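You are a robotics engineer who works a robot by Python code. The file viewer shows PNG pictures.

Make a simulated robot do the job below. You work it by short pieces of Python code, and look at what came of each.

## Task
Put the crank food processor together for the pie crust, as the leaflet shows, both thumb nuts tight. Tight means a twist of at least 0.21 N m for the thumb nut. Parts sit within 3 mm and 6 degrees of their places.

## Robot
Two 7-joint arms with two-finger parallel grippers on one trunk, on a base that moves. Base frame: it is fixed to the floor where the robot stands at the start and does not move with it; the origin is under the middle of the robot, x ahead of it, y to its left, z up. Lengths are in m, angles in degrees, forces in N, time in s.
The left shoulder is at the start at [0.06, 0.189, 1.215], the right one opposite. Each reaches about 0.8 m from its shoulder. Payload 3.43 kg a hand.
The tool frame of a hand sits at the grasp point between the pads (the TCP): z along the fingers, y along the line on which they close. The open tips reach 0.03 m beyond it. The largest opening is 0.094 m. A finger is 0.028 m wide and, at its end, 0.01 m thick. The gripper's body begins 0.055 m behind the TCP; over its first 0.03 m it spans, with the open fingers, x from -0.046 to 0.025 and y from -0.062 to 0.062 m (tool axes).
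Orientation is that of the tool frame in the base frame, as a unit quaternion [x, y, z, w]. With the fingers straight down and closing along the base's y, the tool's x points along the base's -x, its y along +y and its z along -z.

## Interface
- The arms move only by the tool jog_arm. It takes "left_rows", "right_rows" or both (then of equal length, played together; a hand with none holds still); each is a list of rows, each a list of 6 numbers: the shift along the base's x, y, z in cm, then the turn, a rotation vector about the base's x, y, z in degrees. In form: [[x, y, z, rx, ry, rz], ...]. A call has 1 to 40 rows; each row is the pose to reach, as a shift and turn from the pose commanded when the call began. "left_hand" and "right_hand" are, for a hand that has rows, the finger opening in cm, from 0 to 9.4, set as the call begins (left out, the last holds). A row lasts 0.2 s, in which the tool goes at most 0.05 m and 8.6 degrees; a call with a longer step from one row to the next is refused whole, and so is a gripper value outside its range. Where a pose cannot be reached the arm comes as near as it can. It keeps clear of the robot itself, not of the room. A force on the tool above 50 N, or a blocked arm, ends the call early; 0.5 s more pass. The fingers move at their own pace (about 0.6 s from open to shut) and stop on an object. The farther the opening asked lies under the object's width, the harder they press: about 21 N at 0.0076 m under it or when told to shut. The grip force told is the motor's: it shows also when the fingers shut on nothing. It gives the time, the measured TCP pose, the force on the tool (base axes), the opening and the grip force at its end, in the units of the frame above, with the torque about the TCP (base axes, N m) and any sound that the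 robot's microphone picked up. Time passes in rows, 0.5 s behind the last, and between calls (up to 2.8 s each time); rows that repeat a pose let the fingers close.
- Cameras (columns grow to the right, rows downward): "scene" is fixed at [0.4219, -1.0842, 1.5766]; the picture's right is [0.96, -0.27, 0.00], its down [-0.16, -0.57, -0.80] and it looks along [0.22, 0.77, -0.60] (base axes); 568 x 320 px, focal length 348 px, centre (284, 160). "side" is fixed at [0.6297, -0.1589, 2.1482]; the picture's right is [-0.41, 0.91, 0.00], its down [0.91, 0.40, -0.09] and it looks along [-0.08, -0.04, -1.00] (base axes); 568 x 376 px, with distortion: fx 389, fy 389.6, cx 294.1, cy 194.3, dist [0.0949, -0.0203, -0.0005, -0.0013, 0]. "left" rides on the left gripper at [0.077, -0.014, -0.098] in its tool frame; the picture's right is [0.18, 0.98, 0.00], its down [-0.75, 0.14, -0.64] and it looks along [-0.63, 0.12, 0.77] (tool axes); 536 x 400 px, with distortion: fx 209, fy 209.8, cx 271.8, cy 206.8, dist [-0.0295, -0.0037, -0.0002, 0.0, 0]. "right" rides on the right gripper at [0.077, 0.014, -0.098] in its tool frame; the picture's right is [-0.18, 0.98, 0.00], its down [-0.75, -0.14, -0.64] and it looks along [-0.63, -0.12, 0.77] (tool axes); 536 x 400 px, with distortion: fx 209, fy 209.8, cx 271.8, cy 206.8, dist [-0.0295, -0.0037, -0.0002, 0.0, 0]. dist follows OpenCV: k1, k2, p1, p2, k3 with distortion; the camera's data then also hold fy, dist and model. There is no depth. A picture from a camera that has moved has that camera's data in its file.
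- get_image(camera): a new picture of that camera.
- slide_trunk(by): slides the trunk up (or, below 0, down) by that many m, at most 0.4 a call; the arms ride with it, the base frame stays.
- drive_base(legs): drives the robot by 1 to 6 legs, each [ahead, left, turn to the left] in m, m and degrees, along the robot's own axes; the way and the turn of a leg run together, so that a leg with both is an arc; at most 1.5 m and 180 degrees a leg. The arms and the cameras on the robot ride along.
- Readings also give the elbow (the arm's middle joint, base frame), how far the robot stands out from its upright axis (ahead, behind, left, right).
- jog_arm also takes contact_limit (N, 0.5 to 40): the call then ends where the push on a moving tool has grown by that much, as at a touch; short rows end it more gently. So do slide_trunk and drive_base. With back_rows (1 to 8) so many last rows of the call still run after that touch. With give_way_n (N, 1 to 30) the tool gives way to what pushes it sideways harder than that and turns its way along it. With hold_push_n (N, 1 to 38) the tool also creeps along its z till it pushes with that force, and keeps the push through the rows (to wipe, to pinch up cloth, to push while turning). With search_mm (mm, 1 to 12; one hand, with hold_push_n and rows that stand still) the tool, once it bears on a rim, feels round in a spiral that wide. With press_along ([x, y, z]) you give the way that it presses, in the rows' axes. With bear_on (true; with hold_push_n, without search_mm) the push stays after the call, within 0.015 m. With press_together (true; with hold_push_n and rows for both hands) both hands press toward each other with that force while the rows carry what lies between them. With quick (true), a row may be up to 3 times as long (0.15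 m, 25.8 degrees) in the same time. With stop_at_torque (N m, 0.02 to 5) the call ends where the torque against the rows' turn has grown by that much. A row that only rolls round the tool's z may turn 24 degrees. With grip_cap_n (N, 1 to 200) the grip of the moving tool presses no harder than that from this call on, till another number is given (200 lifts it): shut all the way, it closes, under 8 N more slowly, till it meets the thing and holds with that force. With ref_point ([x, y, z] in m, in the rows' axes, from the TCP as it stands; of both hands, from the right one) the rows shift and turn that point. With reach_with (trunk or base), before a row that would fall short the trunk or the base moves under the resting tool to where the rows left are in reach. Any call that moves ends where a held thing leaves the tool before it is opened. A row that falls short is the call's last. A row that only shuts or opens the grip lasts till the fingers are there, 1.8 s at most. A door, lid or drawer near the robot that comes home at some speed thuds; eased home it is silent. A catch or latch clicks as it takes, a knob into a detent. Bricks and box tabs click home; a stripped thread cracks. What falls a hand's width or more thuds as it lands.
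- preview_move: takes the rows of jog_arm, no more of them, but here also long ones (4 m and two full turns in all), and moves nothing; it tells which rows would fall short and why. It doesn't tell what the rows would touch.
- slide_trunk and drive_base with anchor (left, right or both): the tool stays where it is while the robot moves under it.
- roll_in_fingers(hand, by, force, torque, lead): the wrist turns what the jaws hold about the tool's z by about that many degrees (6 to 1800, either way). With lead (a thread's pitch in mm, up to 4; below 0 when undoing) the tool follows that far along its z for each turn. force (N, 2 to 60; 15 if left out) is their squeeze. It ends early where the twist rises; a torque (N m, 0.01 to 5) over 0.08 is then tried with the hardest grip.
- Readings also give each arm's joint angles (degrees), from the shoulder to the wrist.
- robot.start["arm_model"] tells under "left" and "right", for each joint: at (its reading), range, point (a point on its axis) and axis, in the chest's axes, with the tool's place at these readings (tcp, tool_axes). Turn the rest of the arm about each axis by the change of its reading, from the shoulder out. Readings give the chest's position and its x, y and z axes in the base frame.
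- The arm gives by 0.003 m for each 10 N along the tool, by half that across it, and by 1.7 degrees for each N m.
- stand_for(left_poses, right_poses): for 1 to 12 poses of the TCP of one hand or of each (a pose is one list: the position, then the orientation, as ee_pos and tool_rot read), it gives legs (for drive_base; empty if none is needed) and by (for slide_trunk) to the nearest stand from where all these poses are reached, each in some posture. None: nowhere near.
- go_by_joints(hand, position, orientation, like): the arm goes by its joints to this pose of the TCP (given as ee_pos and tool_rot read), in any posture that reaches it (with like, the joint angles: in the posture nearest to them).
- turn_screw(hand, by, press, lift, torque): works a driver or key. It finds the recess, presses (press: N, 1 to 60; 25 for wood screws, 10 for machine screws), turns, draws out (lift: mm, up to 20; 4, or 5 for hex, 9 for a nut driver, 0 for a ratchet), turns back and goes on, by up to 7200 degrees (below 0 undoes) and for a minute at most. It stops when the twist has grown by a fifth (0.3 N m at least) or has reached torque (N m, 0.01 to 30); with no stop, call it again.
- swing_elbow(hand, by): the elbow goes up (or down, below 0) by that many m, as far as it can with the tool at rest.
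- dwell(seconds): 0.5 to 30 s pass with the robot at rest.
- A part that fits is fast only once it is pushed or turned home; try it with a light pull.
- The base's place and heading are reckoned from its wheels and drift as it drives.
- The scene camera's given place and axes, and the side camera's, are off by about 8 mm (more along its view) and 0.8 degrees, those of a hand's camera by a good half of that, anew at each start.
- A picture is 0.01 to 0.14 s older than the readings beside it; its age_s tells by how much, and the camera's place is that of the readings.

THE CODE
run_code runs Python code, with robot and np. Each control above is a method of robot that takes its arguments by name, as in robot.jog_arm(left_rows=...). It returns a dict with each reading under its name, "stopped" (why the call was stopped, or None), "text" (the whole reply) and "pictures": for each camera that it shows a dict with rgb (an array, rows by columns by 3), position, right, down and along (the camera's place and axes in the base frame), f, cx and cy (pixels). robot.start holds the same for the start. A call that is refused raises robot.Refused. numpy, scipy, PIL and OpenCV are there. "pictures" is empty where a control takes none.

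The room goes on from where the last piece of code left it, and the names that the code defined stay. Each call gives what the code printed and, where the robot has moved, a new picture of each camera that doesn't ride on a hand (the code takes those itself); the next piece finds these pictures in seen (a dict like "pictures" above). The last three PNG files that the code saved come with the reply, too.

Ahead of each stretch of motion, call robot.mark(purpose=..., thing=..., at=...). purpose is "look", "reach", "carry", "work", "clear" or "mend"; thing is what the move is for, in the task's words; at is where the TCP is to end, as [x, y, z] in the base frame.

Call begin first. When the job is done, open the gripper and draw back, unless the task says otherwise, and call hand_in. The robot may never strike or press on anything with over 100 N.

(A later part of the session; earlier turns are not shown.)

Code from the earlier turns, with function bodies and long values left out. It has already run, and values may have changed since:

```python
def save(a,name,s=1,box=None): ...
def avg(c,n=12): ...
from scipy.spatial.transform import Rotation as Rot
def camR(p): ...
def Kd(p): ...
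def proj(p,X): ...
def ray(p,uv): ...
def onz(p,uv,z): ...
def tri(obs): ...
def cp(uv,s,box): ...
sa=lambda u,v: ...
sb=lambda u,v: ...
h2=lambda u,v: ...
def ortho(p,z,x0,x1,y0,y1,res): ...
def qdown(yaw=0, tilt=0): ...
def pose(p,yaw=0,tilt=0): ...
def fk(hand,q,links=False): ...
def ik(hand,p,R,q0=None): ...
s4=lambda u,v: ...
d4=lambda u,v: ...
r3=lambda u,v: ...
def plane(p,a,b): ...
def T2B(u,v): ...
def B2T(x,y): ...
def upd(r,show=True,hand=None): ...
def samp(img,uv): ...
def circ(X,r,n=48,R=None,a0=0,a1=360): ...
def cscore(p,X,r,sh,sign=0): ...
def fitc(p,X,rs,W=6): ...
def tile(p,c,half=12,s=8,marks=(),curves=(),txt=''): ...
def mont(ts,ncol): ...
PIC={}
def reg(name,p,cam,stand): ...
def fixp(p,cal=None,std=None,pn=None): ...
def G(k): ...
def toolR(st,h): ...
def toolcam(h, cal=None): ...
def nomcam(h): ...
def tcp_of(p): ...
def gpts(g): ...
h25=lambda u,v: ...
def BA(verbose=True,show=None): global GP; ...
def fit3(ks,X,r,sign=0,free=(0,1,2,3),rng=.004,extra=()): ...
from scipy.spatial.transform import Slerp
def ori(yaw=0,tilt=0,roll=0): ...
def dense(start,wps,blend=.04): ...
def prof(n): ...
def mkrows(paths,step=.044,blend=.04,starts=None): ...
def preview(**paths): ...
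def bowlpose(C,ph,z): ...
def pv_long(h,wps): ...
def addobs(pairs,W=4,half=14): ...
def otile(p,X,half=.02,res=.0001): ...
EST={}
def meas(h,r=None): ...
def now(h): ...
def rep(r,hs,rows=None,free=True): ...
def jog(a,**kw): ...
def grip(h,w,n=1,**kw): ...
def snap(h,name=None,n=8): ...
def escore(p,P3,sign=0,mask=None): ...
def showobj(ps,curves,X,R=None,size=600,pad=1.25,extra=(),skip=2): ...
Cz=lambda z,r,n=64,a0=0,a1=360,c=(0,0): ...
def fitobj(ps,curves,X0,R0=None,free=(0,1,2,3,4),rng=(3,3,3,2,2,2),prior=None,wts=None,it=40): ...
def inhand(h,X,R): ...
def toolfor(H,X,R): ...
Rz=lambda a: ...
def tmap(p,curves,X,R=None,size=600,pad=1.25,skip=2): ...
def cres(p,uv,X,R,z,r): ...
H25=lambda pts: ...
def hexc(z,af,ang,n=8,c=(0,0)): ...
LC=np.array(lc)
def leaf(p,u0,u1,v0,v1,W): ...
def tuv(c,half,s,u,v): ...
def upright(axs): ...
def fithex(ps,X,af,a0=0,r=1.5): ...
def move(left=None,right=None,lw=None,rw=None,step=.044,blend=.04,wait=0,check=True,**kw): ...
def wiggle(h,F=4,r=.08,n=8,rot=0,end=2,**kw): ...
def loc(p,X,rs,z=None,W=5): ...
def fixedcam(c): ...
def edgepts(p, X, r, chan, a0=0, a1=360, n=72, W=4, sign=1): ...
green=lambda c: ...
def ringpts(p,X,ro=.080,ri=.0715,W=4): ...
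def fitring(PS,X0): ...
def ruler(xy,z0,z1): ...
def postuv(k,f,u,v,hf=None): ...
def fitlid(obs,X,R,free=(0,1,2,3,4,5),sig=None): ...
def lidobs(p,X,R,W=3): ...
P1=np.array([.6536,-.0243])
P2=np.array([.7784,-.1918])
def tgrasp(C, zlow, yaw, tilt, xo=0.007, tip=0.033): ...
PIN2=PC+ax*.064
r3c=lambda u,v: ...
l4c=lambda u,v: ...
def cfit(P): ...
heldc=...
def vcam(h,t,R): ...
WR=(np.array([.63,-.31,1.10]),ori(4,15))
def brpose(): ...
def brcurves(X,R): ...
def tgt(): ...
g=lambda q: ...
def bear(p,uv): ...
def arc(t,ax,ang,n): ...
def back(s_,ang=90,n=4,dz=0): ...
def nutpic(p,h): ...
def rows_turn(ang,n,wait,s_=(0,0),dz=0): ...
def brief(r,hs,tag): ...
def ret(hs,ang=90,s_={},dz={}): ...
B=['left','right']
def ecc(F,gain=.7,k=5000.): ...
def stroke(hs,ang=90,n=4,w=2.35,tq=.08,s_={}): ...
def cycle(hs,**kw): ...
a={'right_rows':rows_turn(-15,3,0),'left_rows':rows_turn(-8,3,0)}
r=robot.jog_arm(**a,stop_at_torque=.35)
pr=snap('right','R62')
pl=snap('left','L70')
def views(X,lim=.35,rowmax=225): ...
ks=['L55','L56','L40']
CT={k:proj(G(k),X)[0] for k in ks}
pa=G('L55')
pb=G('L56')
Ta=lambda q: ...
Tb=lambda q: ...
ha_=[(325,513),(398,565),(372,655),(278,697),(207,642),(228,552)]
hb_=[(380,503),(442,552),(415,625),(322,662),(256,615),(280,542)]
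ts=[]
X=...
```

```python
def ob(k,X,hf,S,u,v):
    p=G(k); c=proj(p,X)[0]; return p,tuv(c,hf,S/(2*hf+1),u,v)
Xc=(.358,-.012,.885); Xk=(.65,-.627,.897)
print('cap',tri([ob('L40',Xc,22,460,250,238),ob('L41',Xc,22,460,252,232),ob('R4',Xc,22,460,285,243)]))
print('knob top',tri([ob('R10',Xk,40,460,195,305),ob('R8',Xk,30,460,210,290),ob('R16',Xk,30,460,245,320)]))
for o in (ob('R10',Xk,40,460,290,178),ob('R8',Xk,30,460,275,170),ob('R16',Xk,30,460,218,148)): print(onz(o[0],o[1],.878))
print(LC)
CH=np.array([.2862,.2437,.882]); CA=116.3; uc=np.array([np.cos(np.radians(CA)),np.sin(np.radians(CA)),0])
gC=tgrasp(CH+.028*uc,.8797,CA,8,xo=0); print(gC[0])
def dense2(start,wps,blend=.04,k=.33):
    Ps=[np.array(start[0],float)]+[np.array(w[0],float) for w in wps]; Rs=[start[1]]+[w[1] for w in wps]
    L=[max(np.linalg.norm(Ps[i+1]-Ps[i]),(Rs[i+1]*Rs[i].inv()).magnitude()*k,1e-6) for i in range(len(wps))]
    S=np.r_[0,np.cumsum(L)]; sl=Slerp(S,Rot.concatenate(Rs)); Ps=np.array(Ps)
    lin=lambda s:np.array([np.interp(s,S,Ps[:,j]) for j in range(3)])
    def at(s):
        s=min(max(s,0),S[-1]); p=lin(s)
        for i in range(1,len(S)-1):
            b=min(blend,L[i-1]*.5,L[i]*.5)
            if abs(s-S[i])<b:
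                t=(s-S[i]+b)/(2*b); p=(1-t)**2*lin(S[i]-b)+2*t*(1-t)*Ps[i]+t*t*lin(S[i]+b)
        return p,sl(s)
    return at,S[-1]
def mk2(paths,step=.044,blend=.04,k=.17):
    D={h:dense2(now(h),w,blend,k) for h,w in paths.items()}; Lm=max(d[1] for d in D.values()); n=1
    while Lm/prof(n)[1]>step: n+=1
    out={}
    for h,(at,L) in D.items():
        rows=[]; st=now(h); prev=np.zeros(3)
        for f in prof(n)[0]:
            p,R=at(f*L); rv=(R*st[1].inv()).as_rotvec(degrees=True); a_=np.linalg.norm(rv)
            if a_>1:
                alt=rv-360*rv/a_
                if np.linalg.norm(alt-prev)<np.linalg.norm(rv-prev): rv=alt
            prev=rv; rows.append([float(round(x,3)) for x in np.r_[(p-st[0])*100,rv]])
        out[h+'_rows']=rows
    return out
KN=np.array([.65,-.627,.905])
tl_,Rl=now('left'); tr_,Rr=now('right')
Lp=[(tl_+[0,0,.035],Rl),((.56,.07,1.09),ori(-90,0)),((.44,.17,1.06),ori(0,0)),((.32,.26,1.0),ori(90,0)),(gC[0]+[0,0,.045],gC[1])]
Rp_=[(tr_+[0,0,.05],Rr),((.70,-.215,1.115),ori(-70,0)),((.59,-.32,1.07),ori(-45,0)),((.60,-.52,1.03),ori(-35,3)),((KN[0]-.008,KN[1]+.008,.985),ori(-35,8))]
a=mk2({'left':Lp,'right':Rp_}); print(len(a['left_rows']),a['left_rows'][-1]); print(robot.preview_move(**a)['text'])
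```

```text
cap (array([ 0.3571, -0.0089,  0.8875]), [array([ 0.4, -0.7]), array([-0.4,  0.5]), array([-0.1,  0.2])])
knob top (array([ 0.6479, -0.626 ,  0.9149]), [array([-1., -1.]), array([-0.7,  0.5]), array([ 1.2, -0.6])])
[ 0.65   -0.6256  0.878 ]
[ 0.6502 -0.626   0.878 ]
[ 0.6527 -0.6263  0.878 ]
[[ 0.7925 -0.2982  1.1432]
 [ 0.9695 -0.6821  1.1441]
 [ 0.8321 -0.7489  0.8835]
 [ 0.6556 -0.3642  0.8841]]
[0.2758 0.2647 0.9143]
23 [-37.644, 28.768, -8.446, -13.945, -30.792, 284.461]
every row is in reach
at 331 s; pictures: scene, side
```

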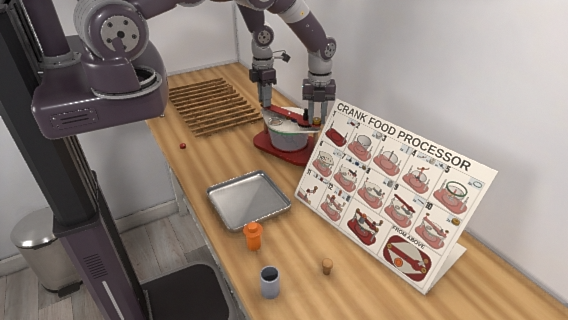

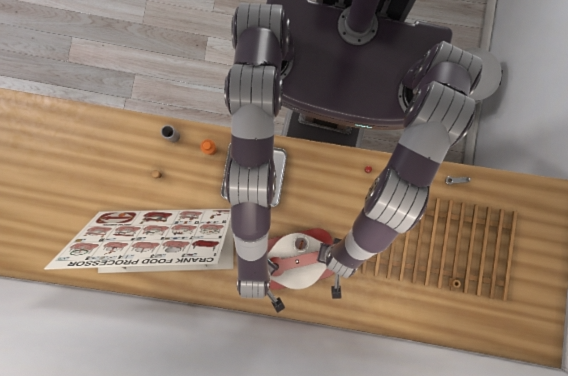

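```python
robot.mark(purpose='clear',thing='thumb nuts',at=[float(x) for x in tr_+[0,0,.045]])
move(left=[(tl_+[0,0,.035],Rl)],right=[(tr_+[0,0,.045],Rr)],lw=3.4,rw=3.2,wait=2,step=.025)
pl=snap('left','L71'); pr=snap('right','R63')
save(mont([tile(pl,proj(pl,np.r_[P1[:2],1.02])[0],40,8),tile(pr,proj(pr,np.r_[P2[:2]*.5+PIN2[:2]*.5,1.025])[0],50,7)],2),'a.png')
tl_,Rl=now('left'); tr_,Rr=now('right')
Lp=[((.56,.07,1.09),ori(-90,0)),((.44,.17,1.06),ori(0,0)),((.32,.26,1.0),ori(90,0)),(gC[0]+[0,0,.045],gC[1])]
Rp_=[((.70,-.215,1.115),ori(-70,0)),((.59,-.32,1.07),ori(-45,0)),((.60,-.52,1.03),ori(-35,3)),((KN[0]-.008,KN[1]+.008,.985),ori(-35,8))]
a=mk2({'left':Lp,'right':Rp_}); r=robot.preview_move(**a); print(len(a['left_rows']),r['text'])
if 'every row' in r['text']:
    robot.mark(purpose='reach',thing='crank and knob',at=[float(x) for x in gC[0]])
    r=jog(dict(a,left_hand=3.2,right_hand=4.2),quick=True)
    pl=snap('left','L72'); pr=snap('right','R64')
    cl=proj(pl,CH+.028*uc)[0]; cr=proj(pr,KN)[0]; print(cl,cr)
    save(tile(pl,cl,55,10),'b.png'); save(tile(pr,cr,45,10),'c.png')
```

```text
left tcp [ 0.6524 -0.0234  1.0795] inn [ 0.3 -1.2  1.7] rd-cam [-1.2 -0.2 -1. ] yaw -170.7 z [ 0.001  0.006 -1.   ] F [1.0, 0.0, 0.4] T [0.02, 0.02, -0.03] w 0.0347 g 0.0 q [-13.5, 44.6, 27.7, 82.5, -0.7, 25.1, -167.1]
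right tcp [ 0.7779 -0.1936  1.0903] inn [-1.5  0.5  0.3] rd-cam [-0.6  0.6  0.9] yaw -108.0 z [-0.003 -0.007 -1.   ] F [0.7, 0.3, 0.3] T [0.01, 0.0, 0.0] w 0.0315 g 0.2 q [-10.5, 56.7, 24.9, 53.5, -0.3, 44.8, 129.5]
22 every row is in reach
left tcp [0.2753 0.2644 0.9596] inn [-1.2 -0.7  0.7] rd-cam [-1.7 -1.5  0.4] yaw 116.2 z [-0.063  0.124 -0.99 ] F [0.2, 0.6, 0.5] T [-0.01, 0.02, 0.01] w 0.0317 g 0.1 q [66.4, 33.6, 66.9, 84.8, 24.8, -12.4, 14.8]
right tcp [ 0.6416 -0.6182  0.9855] inn [-1.1  1.9  1.2] rd-cam [0.4 0.6 0.9] yaw -35.2 z [ 0.112 -0.078 -0.991] F [0.7, 0.4, -0.2] T [0.01, -0.01, 0.01] w 0.0427 g 0.1 q [45.7, 52.9, 32.6, 79.2, 0.9, 7.6, -0.8]
[269.414  134.3148] [272.2427 150.2689]
at 338 s; pictures: scene, side, a.png, b.png, c.png
```

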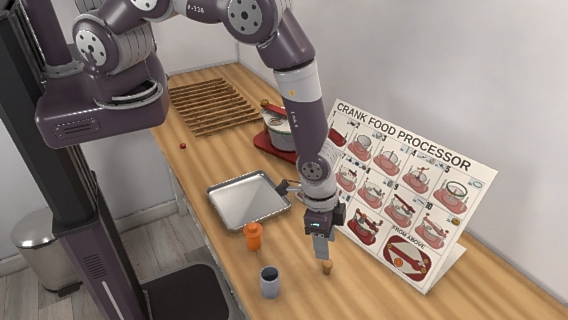

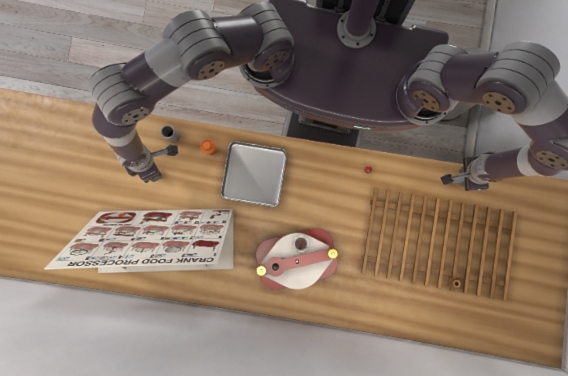

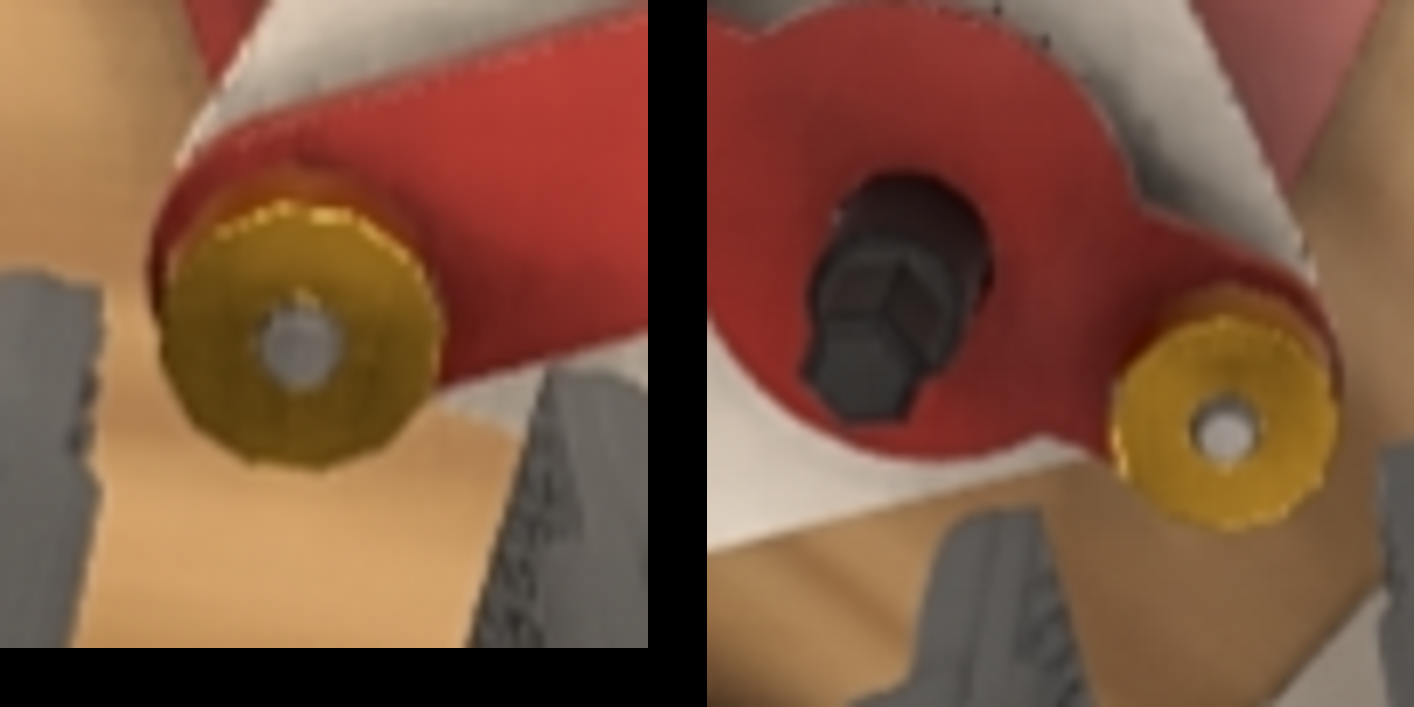

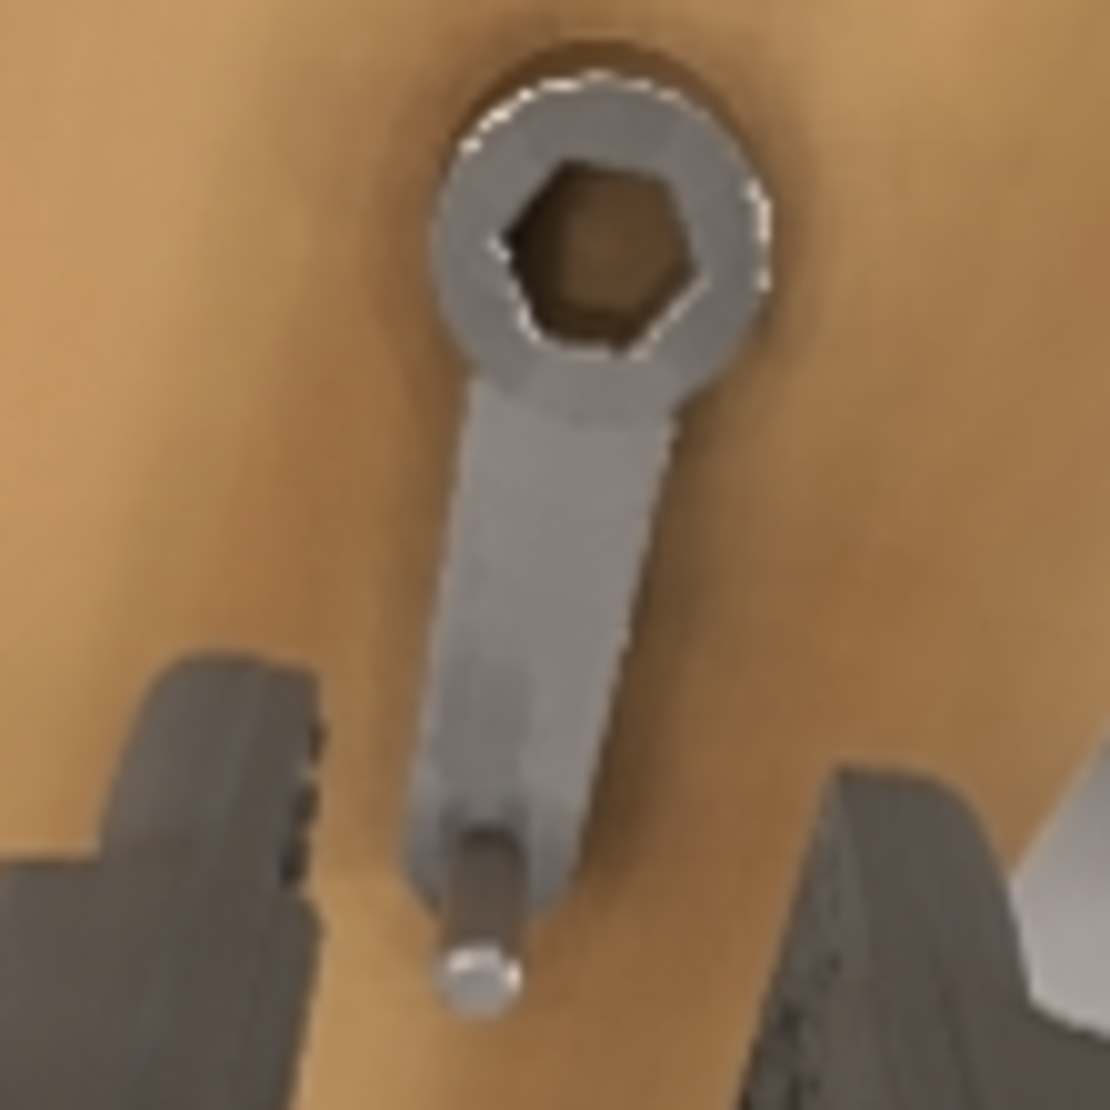

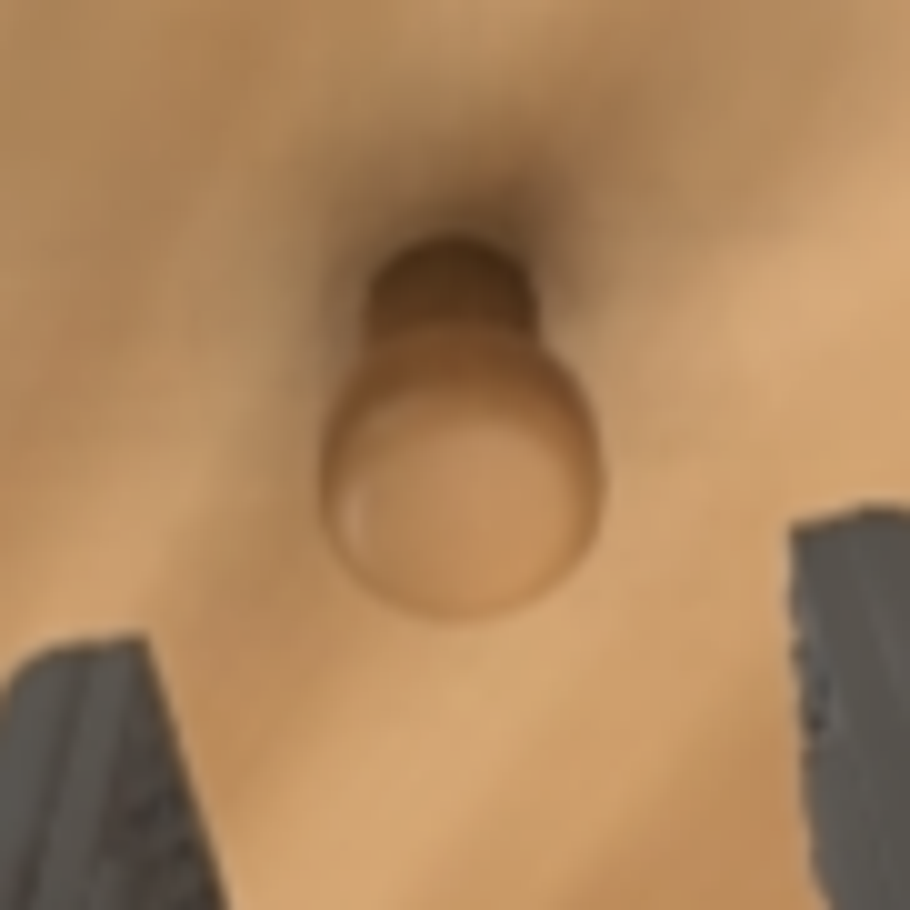

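```python
hx=[(567,158),(665,172),(700,275),(630,355),(537,343),(500,245)]; T=lambda q:tuv(cl,55,10,*q)
print(tri([(pl,np.mean([T(q) for q in hx],0)),(pa,np.mean([Ta(q) for q in ha_],0))]), tri([(pl,T((480,982))),(pa,Ta((1112,765)))]))
H_=onz(pl,np.array([T(q) for q in hx]),.886); m=H_.mean(0); print(m,np.linalg.norm(H_-m,axis=1).mean(),(np.degrees(np.arctan2(*(H_-m)[:,1::-1].T))%60).round(0))
E=onz(pl,np.array([T(q) for q in((470,390),(405,850),(675,420),(578,870))]),.886); d1=E[1]-E[0]; d2=E[3]-E[2]; print(np.degrees([np.arctan2(d1[1],d1[0]),np.arctan2(d2[1],d2[0])]))
print('hub near bottom edge',np.linalg.norm((onz(pl,T((600,38)),.878)-m)[:2]),'top',np.linalg.norm((onz(pl,T((598,75)),.886)-m)[:2]),np.linalg.norm(onz(pl,T((432,240)),.886)-onz(pl,T((772,250)),.886))/2)
Tk=lambda q:tuv(cr,45,10,*q)
Bk=onz(pr,np.array([Tk(q) for q in((367,310),(378,275),(410,247),(452,236),(495,246),(525,275),(536,310))]),.878); print('knob base',cfit(Bk))
for z in(.905,.908,.911): print(z,onz(pr,Tk((463,490)),z),np.linalg.norm(onz(pr,Tk((321,490)),z)-onz(pr,Tk((605,485)),z))/2)
print('top',onz(pr,Tk((465,520)),.915))
```

```text
(array([0.2866, 0.2456, 0.8842]), [array([ 0.4, -1.7]), array([1.4, 0.4])]) (array([0.2621, 0.2949, 0.9021]), [array([ 0.1, -0.7]), array([0.7, 0.3])])
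[0.2865 0.2463 0.886 ] 0.007462929325790179 [25. 30. 29. 25. 29. 29.]
[116.6572 116.6534]
hub near bottom edge 0.012365054429858828 top 0.012393295905180195 0.012351254378997515
knob base (array([ 0.651 , -0.6275]), np.float64(0.008415593507181445), array([-0. ,  0.1, -0. , -0. ,  0. , -0. ,  0. ]))
0.905 [ 0.6528 -0.6291  0.905 ] 0.012956209079428698
0.908 [ 0.6514 -0.6277  0.908 ] 0.0127200237949984
0.911 [ 0.6499 -0.6264  0.911 ] 0.012483838510568139
top [ 0.6502 -0.6267  0.915 ]
at 338 s; pictures: none, as the robot has not moved
```

```python
CH=np.array([.2865,.2461,.882]); CA=116.6; uc=np.array([np.cos(np.radians(CA)),np.sin(np.radians(CA)),0])
gC=tgrasp(CH+.029*uc,.8792,CA,8,xo=0); KN=np.array([.651,-.6275,.908]); gK=tgrasp(KN,.892,-35,8,xo=.002); print(gC[0],gK[0])
move(left=[(gC[0]+[0,0,.018],gC[1]),gC],right=[(gK[0]+[0,0,.03],gK[1]),gK],step=.018,blend=.01)
jog({'left_rows':[[0]*6],'right_rows':[[0]*6],'left_hand':0,'right_hand':0})
pl=snap('left','L73'); pr=snap('right','R65')
cl=proj(pl,CH+.02*uc)[0]; cr=proj(pr,KN-[0,0,.012])[0]; print(cl,cr)
KC=[Cz(0,.0084,24),Cz(.030,.0127,24)]
save(tile(pl,cl,55,10,curves=[proj(pl,np.concatenate(hexc(.004,.0128,CA+30))+CH)]),'b.png'); save(tile(pr,cr,45,10,curves=[proj(pr,q+np.r_[KN[:2],.878]) for q in KC]),'c.png')
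```

```text
[0.2755 0.268  0.9138] [ 0.6505 -0.6272  0.9266]
left tcp [0.2757 0.268  0.914 ] inn [ 0.4 -0.   0.6] rd-cam [-1.9 -0.2  0.6] yaw 116.3 z [-0.064  0.124 -0.99 ] F [-0.1, 0.0, 0.2] T [0.01, 0.03, 0.04] w 0.0317 g 0.1 q [66.3, 44.3, 67.1, 74.8, 23.4, -13.2, 16.2]
right tcp [ 0.6502 -0.6272  0.927 ] inn [-0.8 -0.1  0.9] rd-cam [-0.4  2.9 -1.1] yaw -35.0 z [ 0.114 -0.082 -0.99 ] F [-0.5, -0.1, 0.4] T [-0.02, 0.03, -0.02] w 0.0427 g 0.1 q [45.9, 65.4, 30.6, 68.7, -1.0, 7.1, 0.4]
left tcp [0.2757 0.2682 0.9141] inn [-0.1  0.6  0.2] rd-cam [-2.  -0.6  0.6] yaw 116.4 z [-0.065  0.124 -0.99 ] F [-0.32, -0.18, 0.05] T [0.01, -0.02, 0.0] w 0.0145 g 20.6 q [66.3, 44.5, 66.8, 74.8, 24.0, -13.2, 16.1]
right tcp [ 0.6501 -0.6271  0.9271] inn [-0.2  0.3  0.1] rd-cam [ 0.1  1.7 -0.7] yaw -35.0 z [ 0.113 -0.084 -0.99 ] F [0.2, -0.2, -0.01] T [0.02, -0.02, 0.0] w 0.0245 g 20.7 q [45.9, 65.5, 30.5, 68.5, -1.5, 7.3, 0.8]
[270.8066 156.3679] [275.3457 175.0167]
at 340 s; pictures: scene, side, b.png, c.png
```

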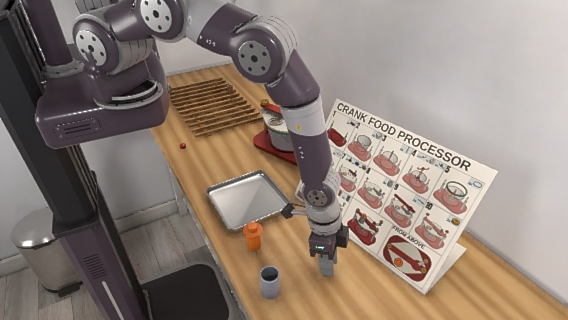

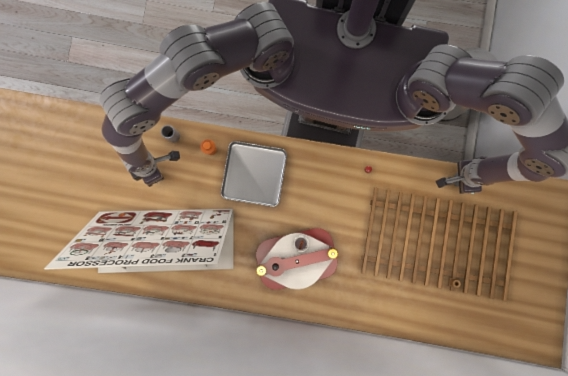

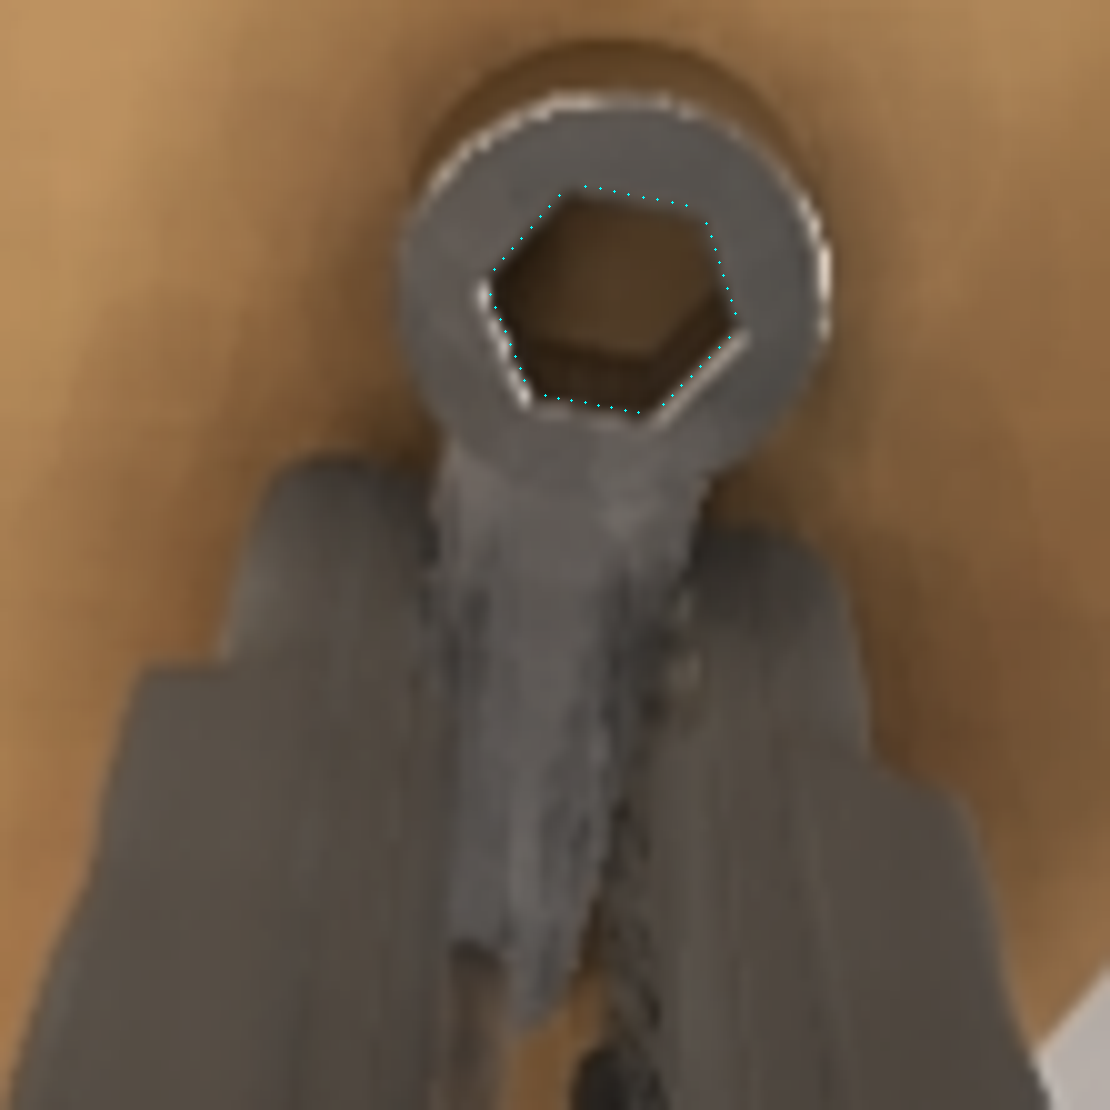

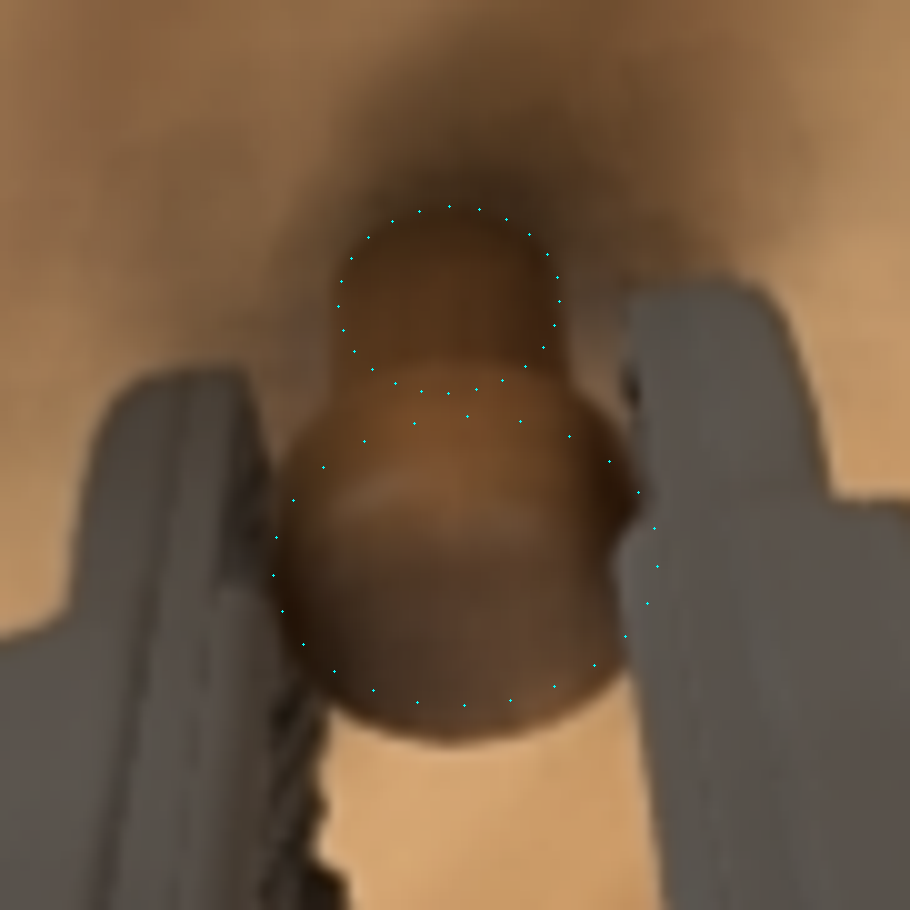

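```python
HC=inhand('left',np.r_[CH[:2]+.0002*uc[:2],.878],Rz(CA)); HK=inhand('right',np.r_[KN[:2],.878],Rz(-35))
COL=np.array([.7540,-.1592])
hc=toolfor(HC,np.r_[COL+Rz(6.6).apply([0,.022,0])[:2],1.0445+.016],Rz(6.6)); print(hc[0])
tl_,Rl=now('left'); tr_,Rr=now('right')
Lp=[(tl_+[0,0,.05],Rl),((.38,.23,1.04),ori(80,8)),((.56,.10,1.11),ori(35,8)),((.72,-.06,1.11),ori(8,8)),hc]
Rp_=[(tr_+[-.004,.003,.07],Rr),((.60,-.48,1.05),ori(-20,10)),((.605,-.37,1.09),ori(-3,13)),WR]
a=mk2({'left':Lp,'right':Rp_},k=.33,blend=.05); r=robot.preview_move(**a); print(len(a['left_rows']),r['text'])
if 'every row' in r['text']:
    robot.mark(purpose='carry',thing='crank',at=[float(x) for x in toolfor(HC,np.r_[COL,1.029],Rz(6.6))[0]])
    r=jog(a)
    pl=snap('left','L74'); pr=snap('right','R66'); Xl=heldc('left',HC); print(Xl)
    cl=proj(pl,(Xl+np.r_[COL,1.0445])/2)[0]; print(cl)
    t,R=now('left'); ac=(R*HC[1]).as_rotvec(degrees=True); print(ac)
    save(tile(pl,cl,50,11,curves=[proj(pl,np.concatenate(hexc(.008,.0128,ac[2]+30))+Xl),proj(pl,np.concatenate(hexc(0,.0095,36.6))+np.r_[COL,1.0445])]),'b.png')
    cr=proj(pr,np.r_[COL+[.01,.01],1.04])[0]; save(tile(pr,cr,60,8),'c.png')
```

```text
[ 0.7758 -0.1348  1.0966]
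22 left hand would fall short: row 16, 17, 18, 19, 20, 21, 22 (row 16: joint 5 at its end (1 is at the shoulder); short by 0.025 m and 3.0 degrees; another posture of the arm reaches the last pose; with reach_with the robot looks for a place from which the rows are in reach)
at 340 s; pictures: scene, side
```

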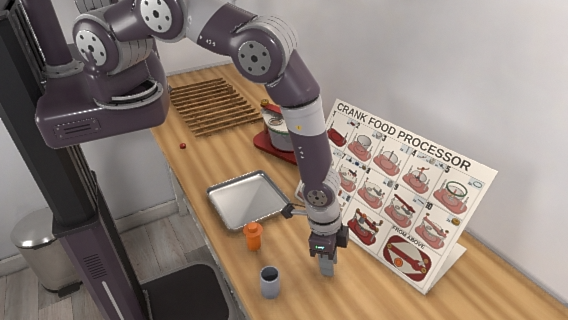

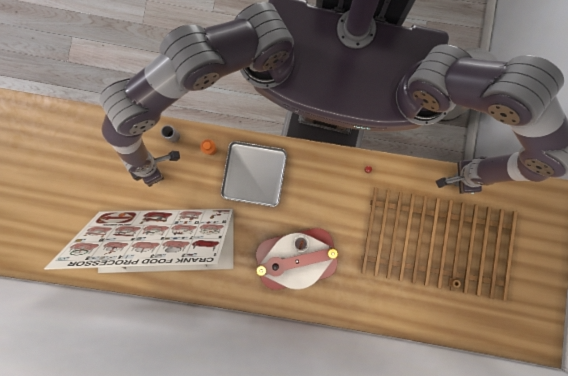

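```python
Lp=[(tl_+[0,0,.05],Rl),((.36,.24,1.02),ori(85,0)),((.56,.10,1.11),ori(35,0)),((.72,-.06,1.11),ori(8,6)),hc]
a=mk2({'left':Lp,'right':Rp_},k=.33,blend=.05); r=robot.preview_move(**a); print(len(a['left_rows']),r['text'])
if 'every row' in r['text']:
    robot.mark(purpose='carry',thing='crank',at=[float(x) for x in toolfor(HC,np.r_[COL,1.029],Rz(6.6))[0]])
    r=jog(a)
    pl=snap('left','L74'); pr=snap('right','R66'); Xl=heldc('left',HC); print(Xl)
    cl=proj(pl,(Xl+np.r_[COL,1.0445])/2)[0]; print(cl)
    t,R=now('left'); ac=(R*HC[1]).as_rotvec(degrees=True); print(ac)
    save(tile(pl,cl,50,11,curves=[proj(pl,np.concatenate(hexc(.008,.0128,ac[2]+30))+Xl),proj(pl,np.concatenate(hexc(0,.0095,36.6))+np.r_[COL,1.0445])]),'b.png')
    cr=proj(pr,np.r_[COL+[.01,.01],1.04])[0]; save(tile(pr,cr,60,8),'c.png')
```

```text
22 every row is in reach
left tcp [ 0.7753 -0.1348  1.0964] inn [-1.1 -0.2 -0.7] rd-cam [-1.3 -0.9  1.1] yaw 6.3 z [ 0.137  0.017 -0.99 ] F [-0.5, 0.1, -1.0] T [-0.02, -0.02, -0.01] w 0.0145 g 21.2 q [-25.0, 74.1, -11.0, 69.3, -4.3, 40.3, 24.1]
right tcp [ 0.6301 -0.3106  1.1   ] inn [ 0.3 -1.4  0. ] rd-cam [-0.   2.3 -1.3] yaw 4.0 z [ 0.257  0.02  -0.966] F [-1.3, -0.2, 0.6] T [0.01, -0.03, -0.01] w 0.0245 g 21.1 q [-1.8, 13.4, 54.0, 101.1, 29.2, -3.8, -21.2]
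[ 0.751  -0.1374  1.0603]
[259.3143 115.895 ]
[-0.0812  0.1055  6.5357]
at 345 s; pictures: scene, side, b.png, c.png
```

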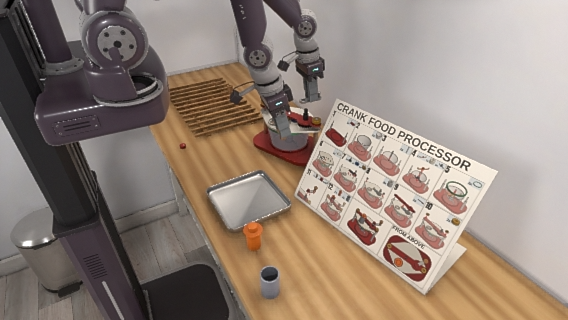

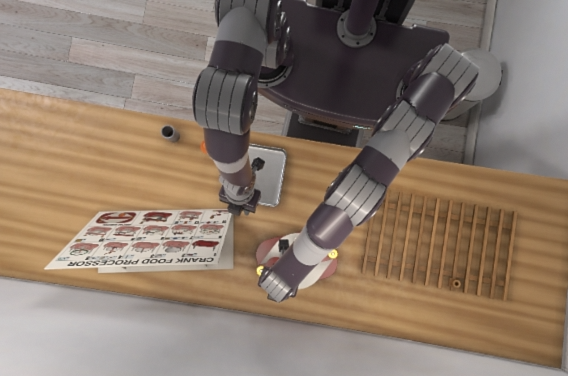

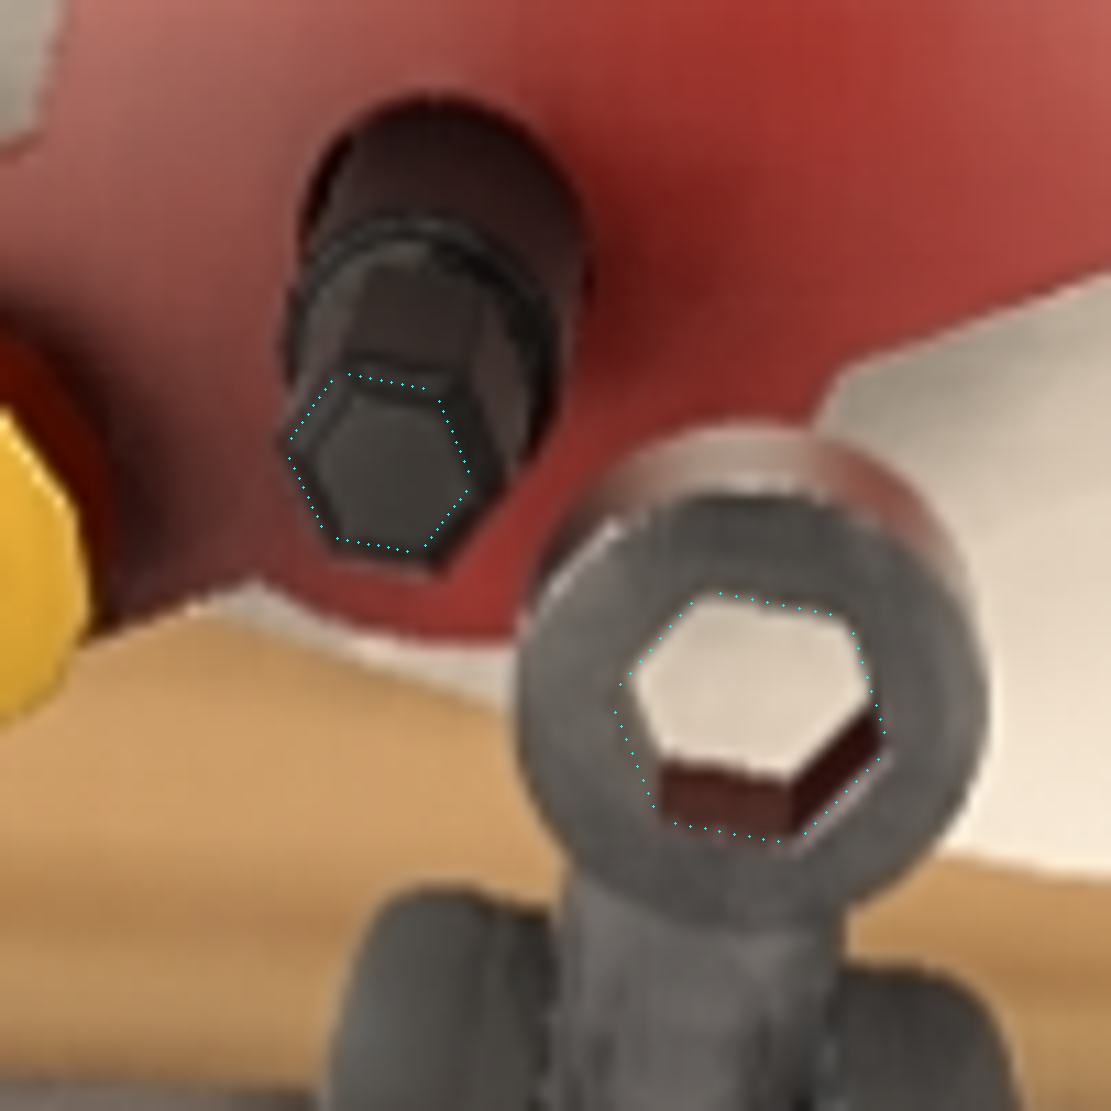

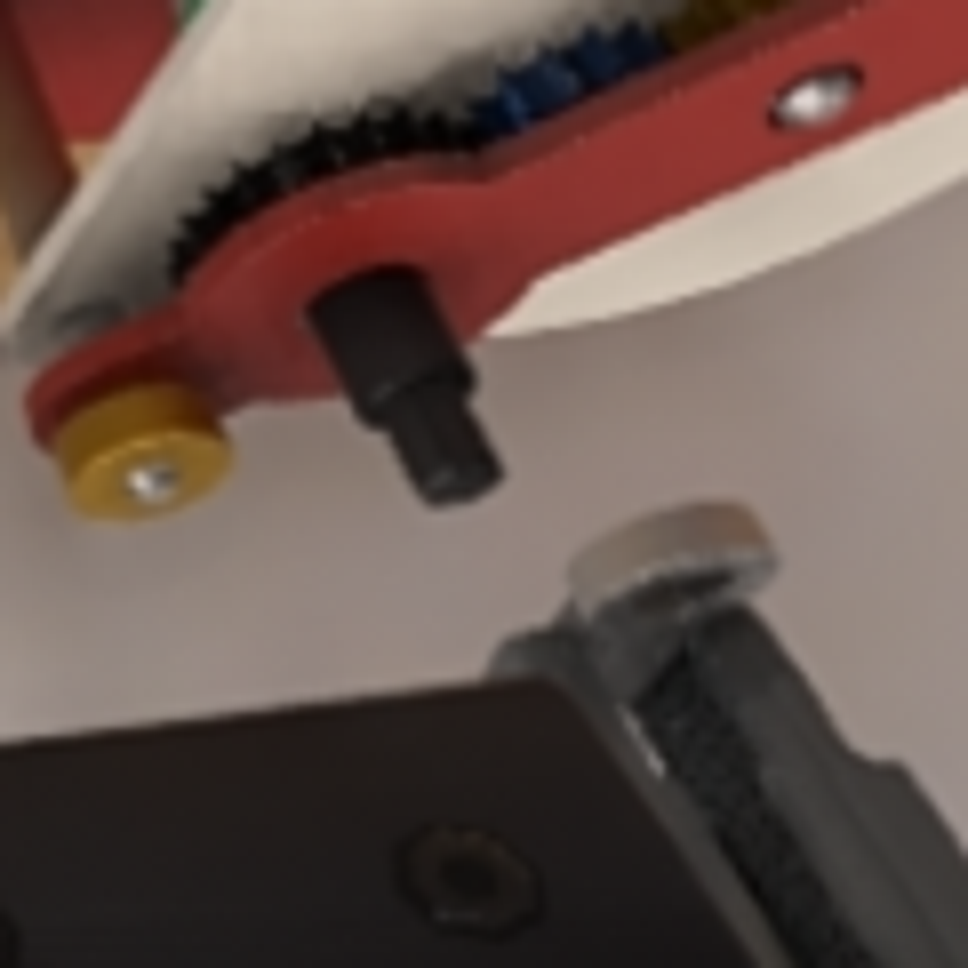

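```python
T=lambda q:tuv(cl,50,11,*q)
def hexm(p,uv,z):
    H_=onz(p,np.array(uv),z); m=H_.mean(0); an=np.degrees(np.arctan2(*(H_-m)[:,1::-1].T))%60; print(np.round(m,4),np.linalg.norm(H_-m,axis=1).mean().round(5),an.round(0),an.mean().round(1)); return m,an.mean()
m1,a1=hexm(pl,[T(q) for q in((352,395),(437,408),(470,488),(422,556),(342,542),(308,465))],1.0445)
m2,a2=hexm(pl,[T(q) for q in((343,355),(460,373),(505,480),(440,575),(325,555),(280,440))],1.043)
m3,a3=hexm(pl,[T(q) for q in((705,595),(842,617),(886,748),(795,845),(662,822),(620,690))],Xl[2]+.008)
print(onz(pl,np.array([T((658,760)),T((790,780))]),Xl[2]),onz(pl,np.array([T((662,822)),T((795,845))]),Xl[2]+.008))
print('tri hex top',tri([(pl,T((388,476))),(pr,tuv(cr,60,8,463,488))]),'tri hole',tri([(pl,T((752,720))),(pr,tuv(cr,60,8,680,590))]))
```

```text
[ 0.7545 -0.1585  1.0445] 0.00486 [37. 38. 39. 35. 38. 39.] 37.6
[ 0.7544 -0.1585  1.043 ] 0.00675 [37. 37. 40. 36. 36. 35.] 36.7
[ 0.751  -0.1374  1.0683] 0.00721 [37. 39. 36. 36. 37. 33.] 36.4
[[ 0.7586 -0.1405  1.0603]
 [ 0.7575 -0.133   1.0603]] [[ 0.7578 -0.1402  1.0683]
 [ 0.7569 -0.133   1.0683]]
tri hex top (array([ 0.7543, -0.1588,  1.0456]), [array([-0.5,  0.3]), array([ 0.2, -0.2])]) tri hole (array([ 0.7519, -0.1376,  1.067 ]), [array([-0.8,  0.4]), array([ 0.5, -0.3])])
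at 345 s; pictures: none, as the robot has not moved
```

```python
R1=Rz(ac[2]+.5); Xt=Xl+[.0030,-.0211,0]
w=lambda z:toolfor(HC,np.r_[Xt[:2],z],R1)
move(left=[w(1.057),w(1.049)],step=.016,blend=.008)
r=move(left=[w(1.0265)],step=.004,contact_limit=5)
print(heldc('left',HC))
pl=snap('left','L75'); pr=snap('right','R67')
save(mont([tile(pl,cl+[10,15],45,8),tile(pr,cr,45,8)],2),'b.png')
```

```text
left tcp [ 0.7782 -0.156   1.0845] inn [-0.  -0.6 -1.7] rd-cam [-1.5  0.2  1.2] yaw 6.8 z [ 0.136  0.021 -0.99 ] F [-0.3, -0.3, 0.4] T [0.01, 0.01, 0.01] w 0.0145 g 21.5 q [-27.4, 77.7, -11.3, 64.3, -5.3, 42.3, 27.5]
left tcp [ 0.7785 -0.1564  1.066 ] inn None rd-cam [-0.1  0.3  3.4] yaw 6.6 z [ 0.134  0.022 -0.991] F [-0.4, 1.3, 1.0] T [0.03, 0.03, 0.01] w 0.0145 g 20.6 q [-27.4, 80.0, -10.7, 62.3, -5.4, 41.3, 27.5]
STOPPED: stopped in row 8 (left hand): the force on the tool changed by as much as was asked; the commanded pose now lies on the row's line, as far along as the tool got
[ 0.7541 -0.1589  1.0299]
at 348 s; pictures: scene, side, b.png
```

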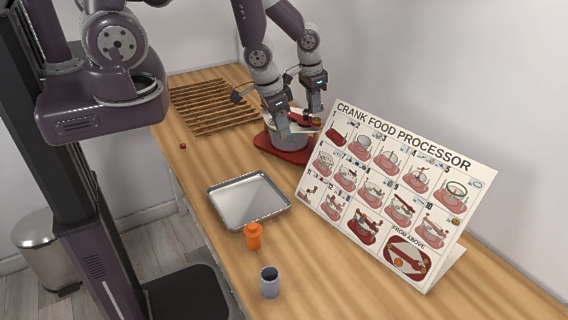

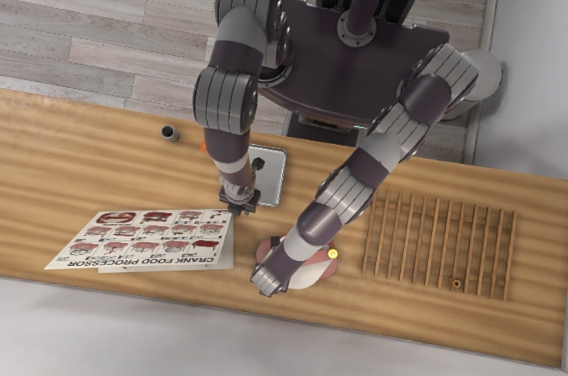

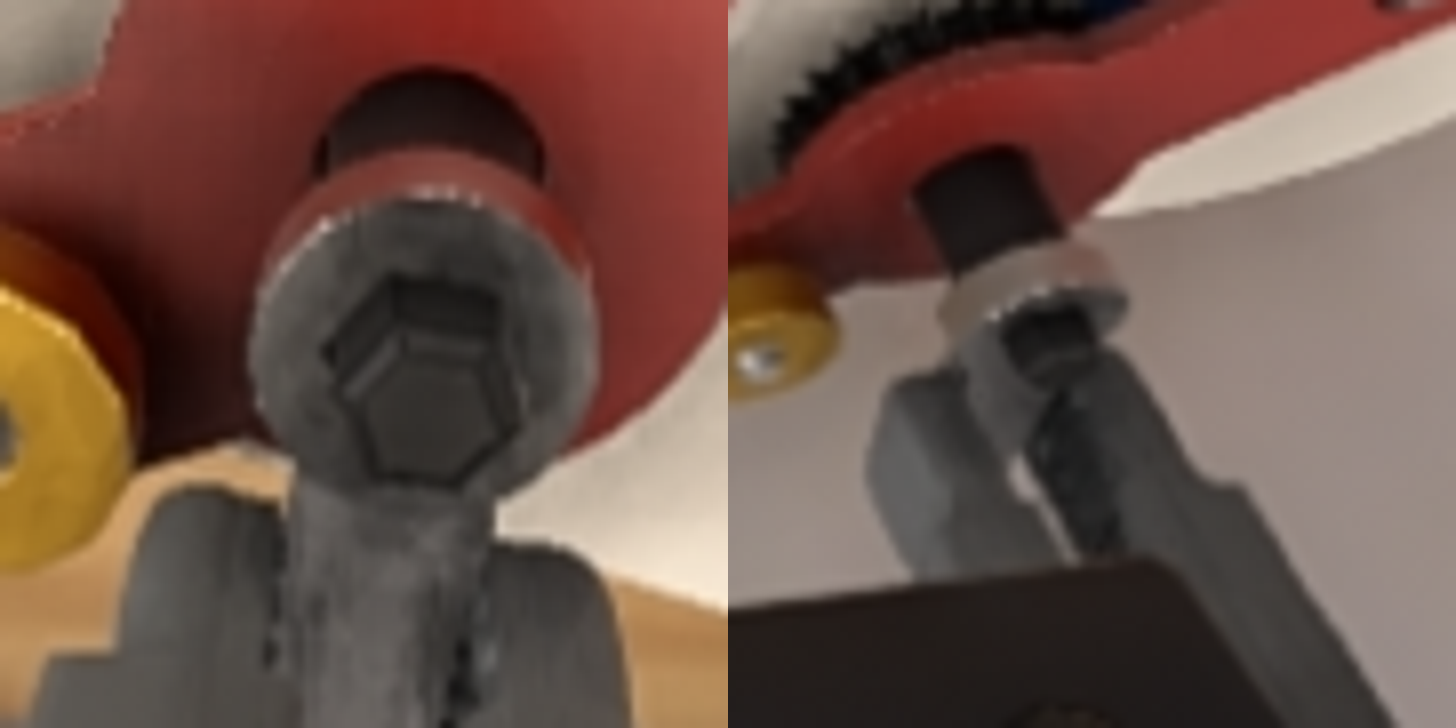

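```python
CP=np.array([.3571,-.0089,.8875]); tl_,Rl=now('left')
up=(tl_+[-.003,0,.04],Rl)
Lp=[((.70,-.11,1.115),ori(0,2)),((.56,-.03,1.07),ori(-5,0)),((.42,.0,.985),ori(-5,0)),((CP[0]+.018,CP[1],.945),ori(-5,0))]
pv_long('left',[up]+Lp+[((CP[0],CP[1],.925),ori(-5,0)),((CP[0],CP[1],.9125),ori(-5,0))])
Lq=[((.70,-.11,1.115),ori(0,2)),((.56,-.03,1.07),ori(-5,0)),((.43,.0,.975),ori(-5,0)),((CP[0]+.025,CP[1],.935),ori(-5,0))]
pv_long('left',[up]+Lq+[((CP[0],CP[1],.9125),ori(-5,0))])
```

```text
left 29 every row is in reach
left 28 every row is in reach
at 348 s; pictures: scene, side
```

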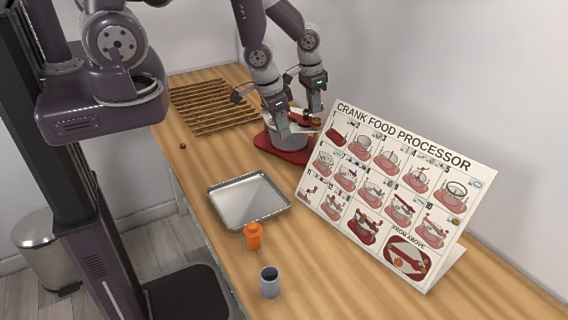

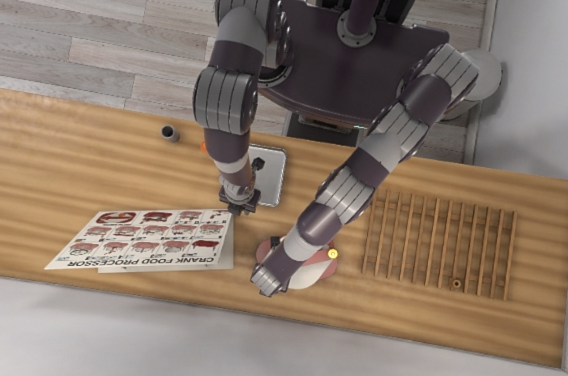

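```python
robot.mark(purpose='clear',thing='crank',at=[float(x) for x in up[0]])
move(left=[up],lw=2.8,wait=1,step=.025)
pl=snap('left','L76'); pr=snap('right','R68')
save(mont([tile(pl,proj(pl,np.r_[COL+[.025,.003],1.04])[0],55,6.5),tile(pr,cr+[0,5],45,8)],2),'a.png')
robot.mark(purpose='reach',thing='red cap',at=[float(CP[0]),float(CP[1]),.9125])
move(left=Lp,lw=3.8)
pl=snap('left','L77'); cl=proj(pl,CP)[0]; print(cl); save(tile(g(pl),cl,30,14),'b.png')
```

```text
left tcp [ 0.7757 -0.1559  1.1062] inn [0.3 1.1 0.5] rd-cam [-2.1 -0.1  1.2] yaw 6.6 z [ 0.134  0.023 -0.991] F [-1.0, 0.4, -0.5] T [0.0, -0.02, 0.01] w 0.0279 g 0.0 q [-27.4, 73.7, -10.7, 67.2, -5.3, 42.8, 27.4]
left tcp [ 0.3747 -0.0089  0.9452] inn [-1.1 -0.1  0.4] rd-cam [0.8 1.1 1. ] yaw -5.0 z [ 0.001 -0.001 -1.   ] F [0.2, 0.0, -0.2] T [0.0, 0.03, -0.01] w 0.038 g 0.0 q [-12.8, 57.0, 44.1, 117.1, -0.2, -38.4, -2.2]
[270.9386 128.926 ]
at 354 s; pictures: scene, side, a.png, b.png
```

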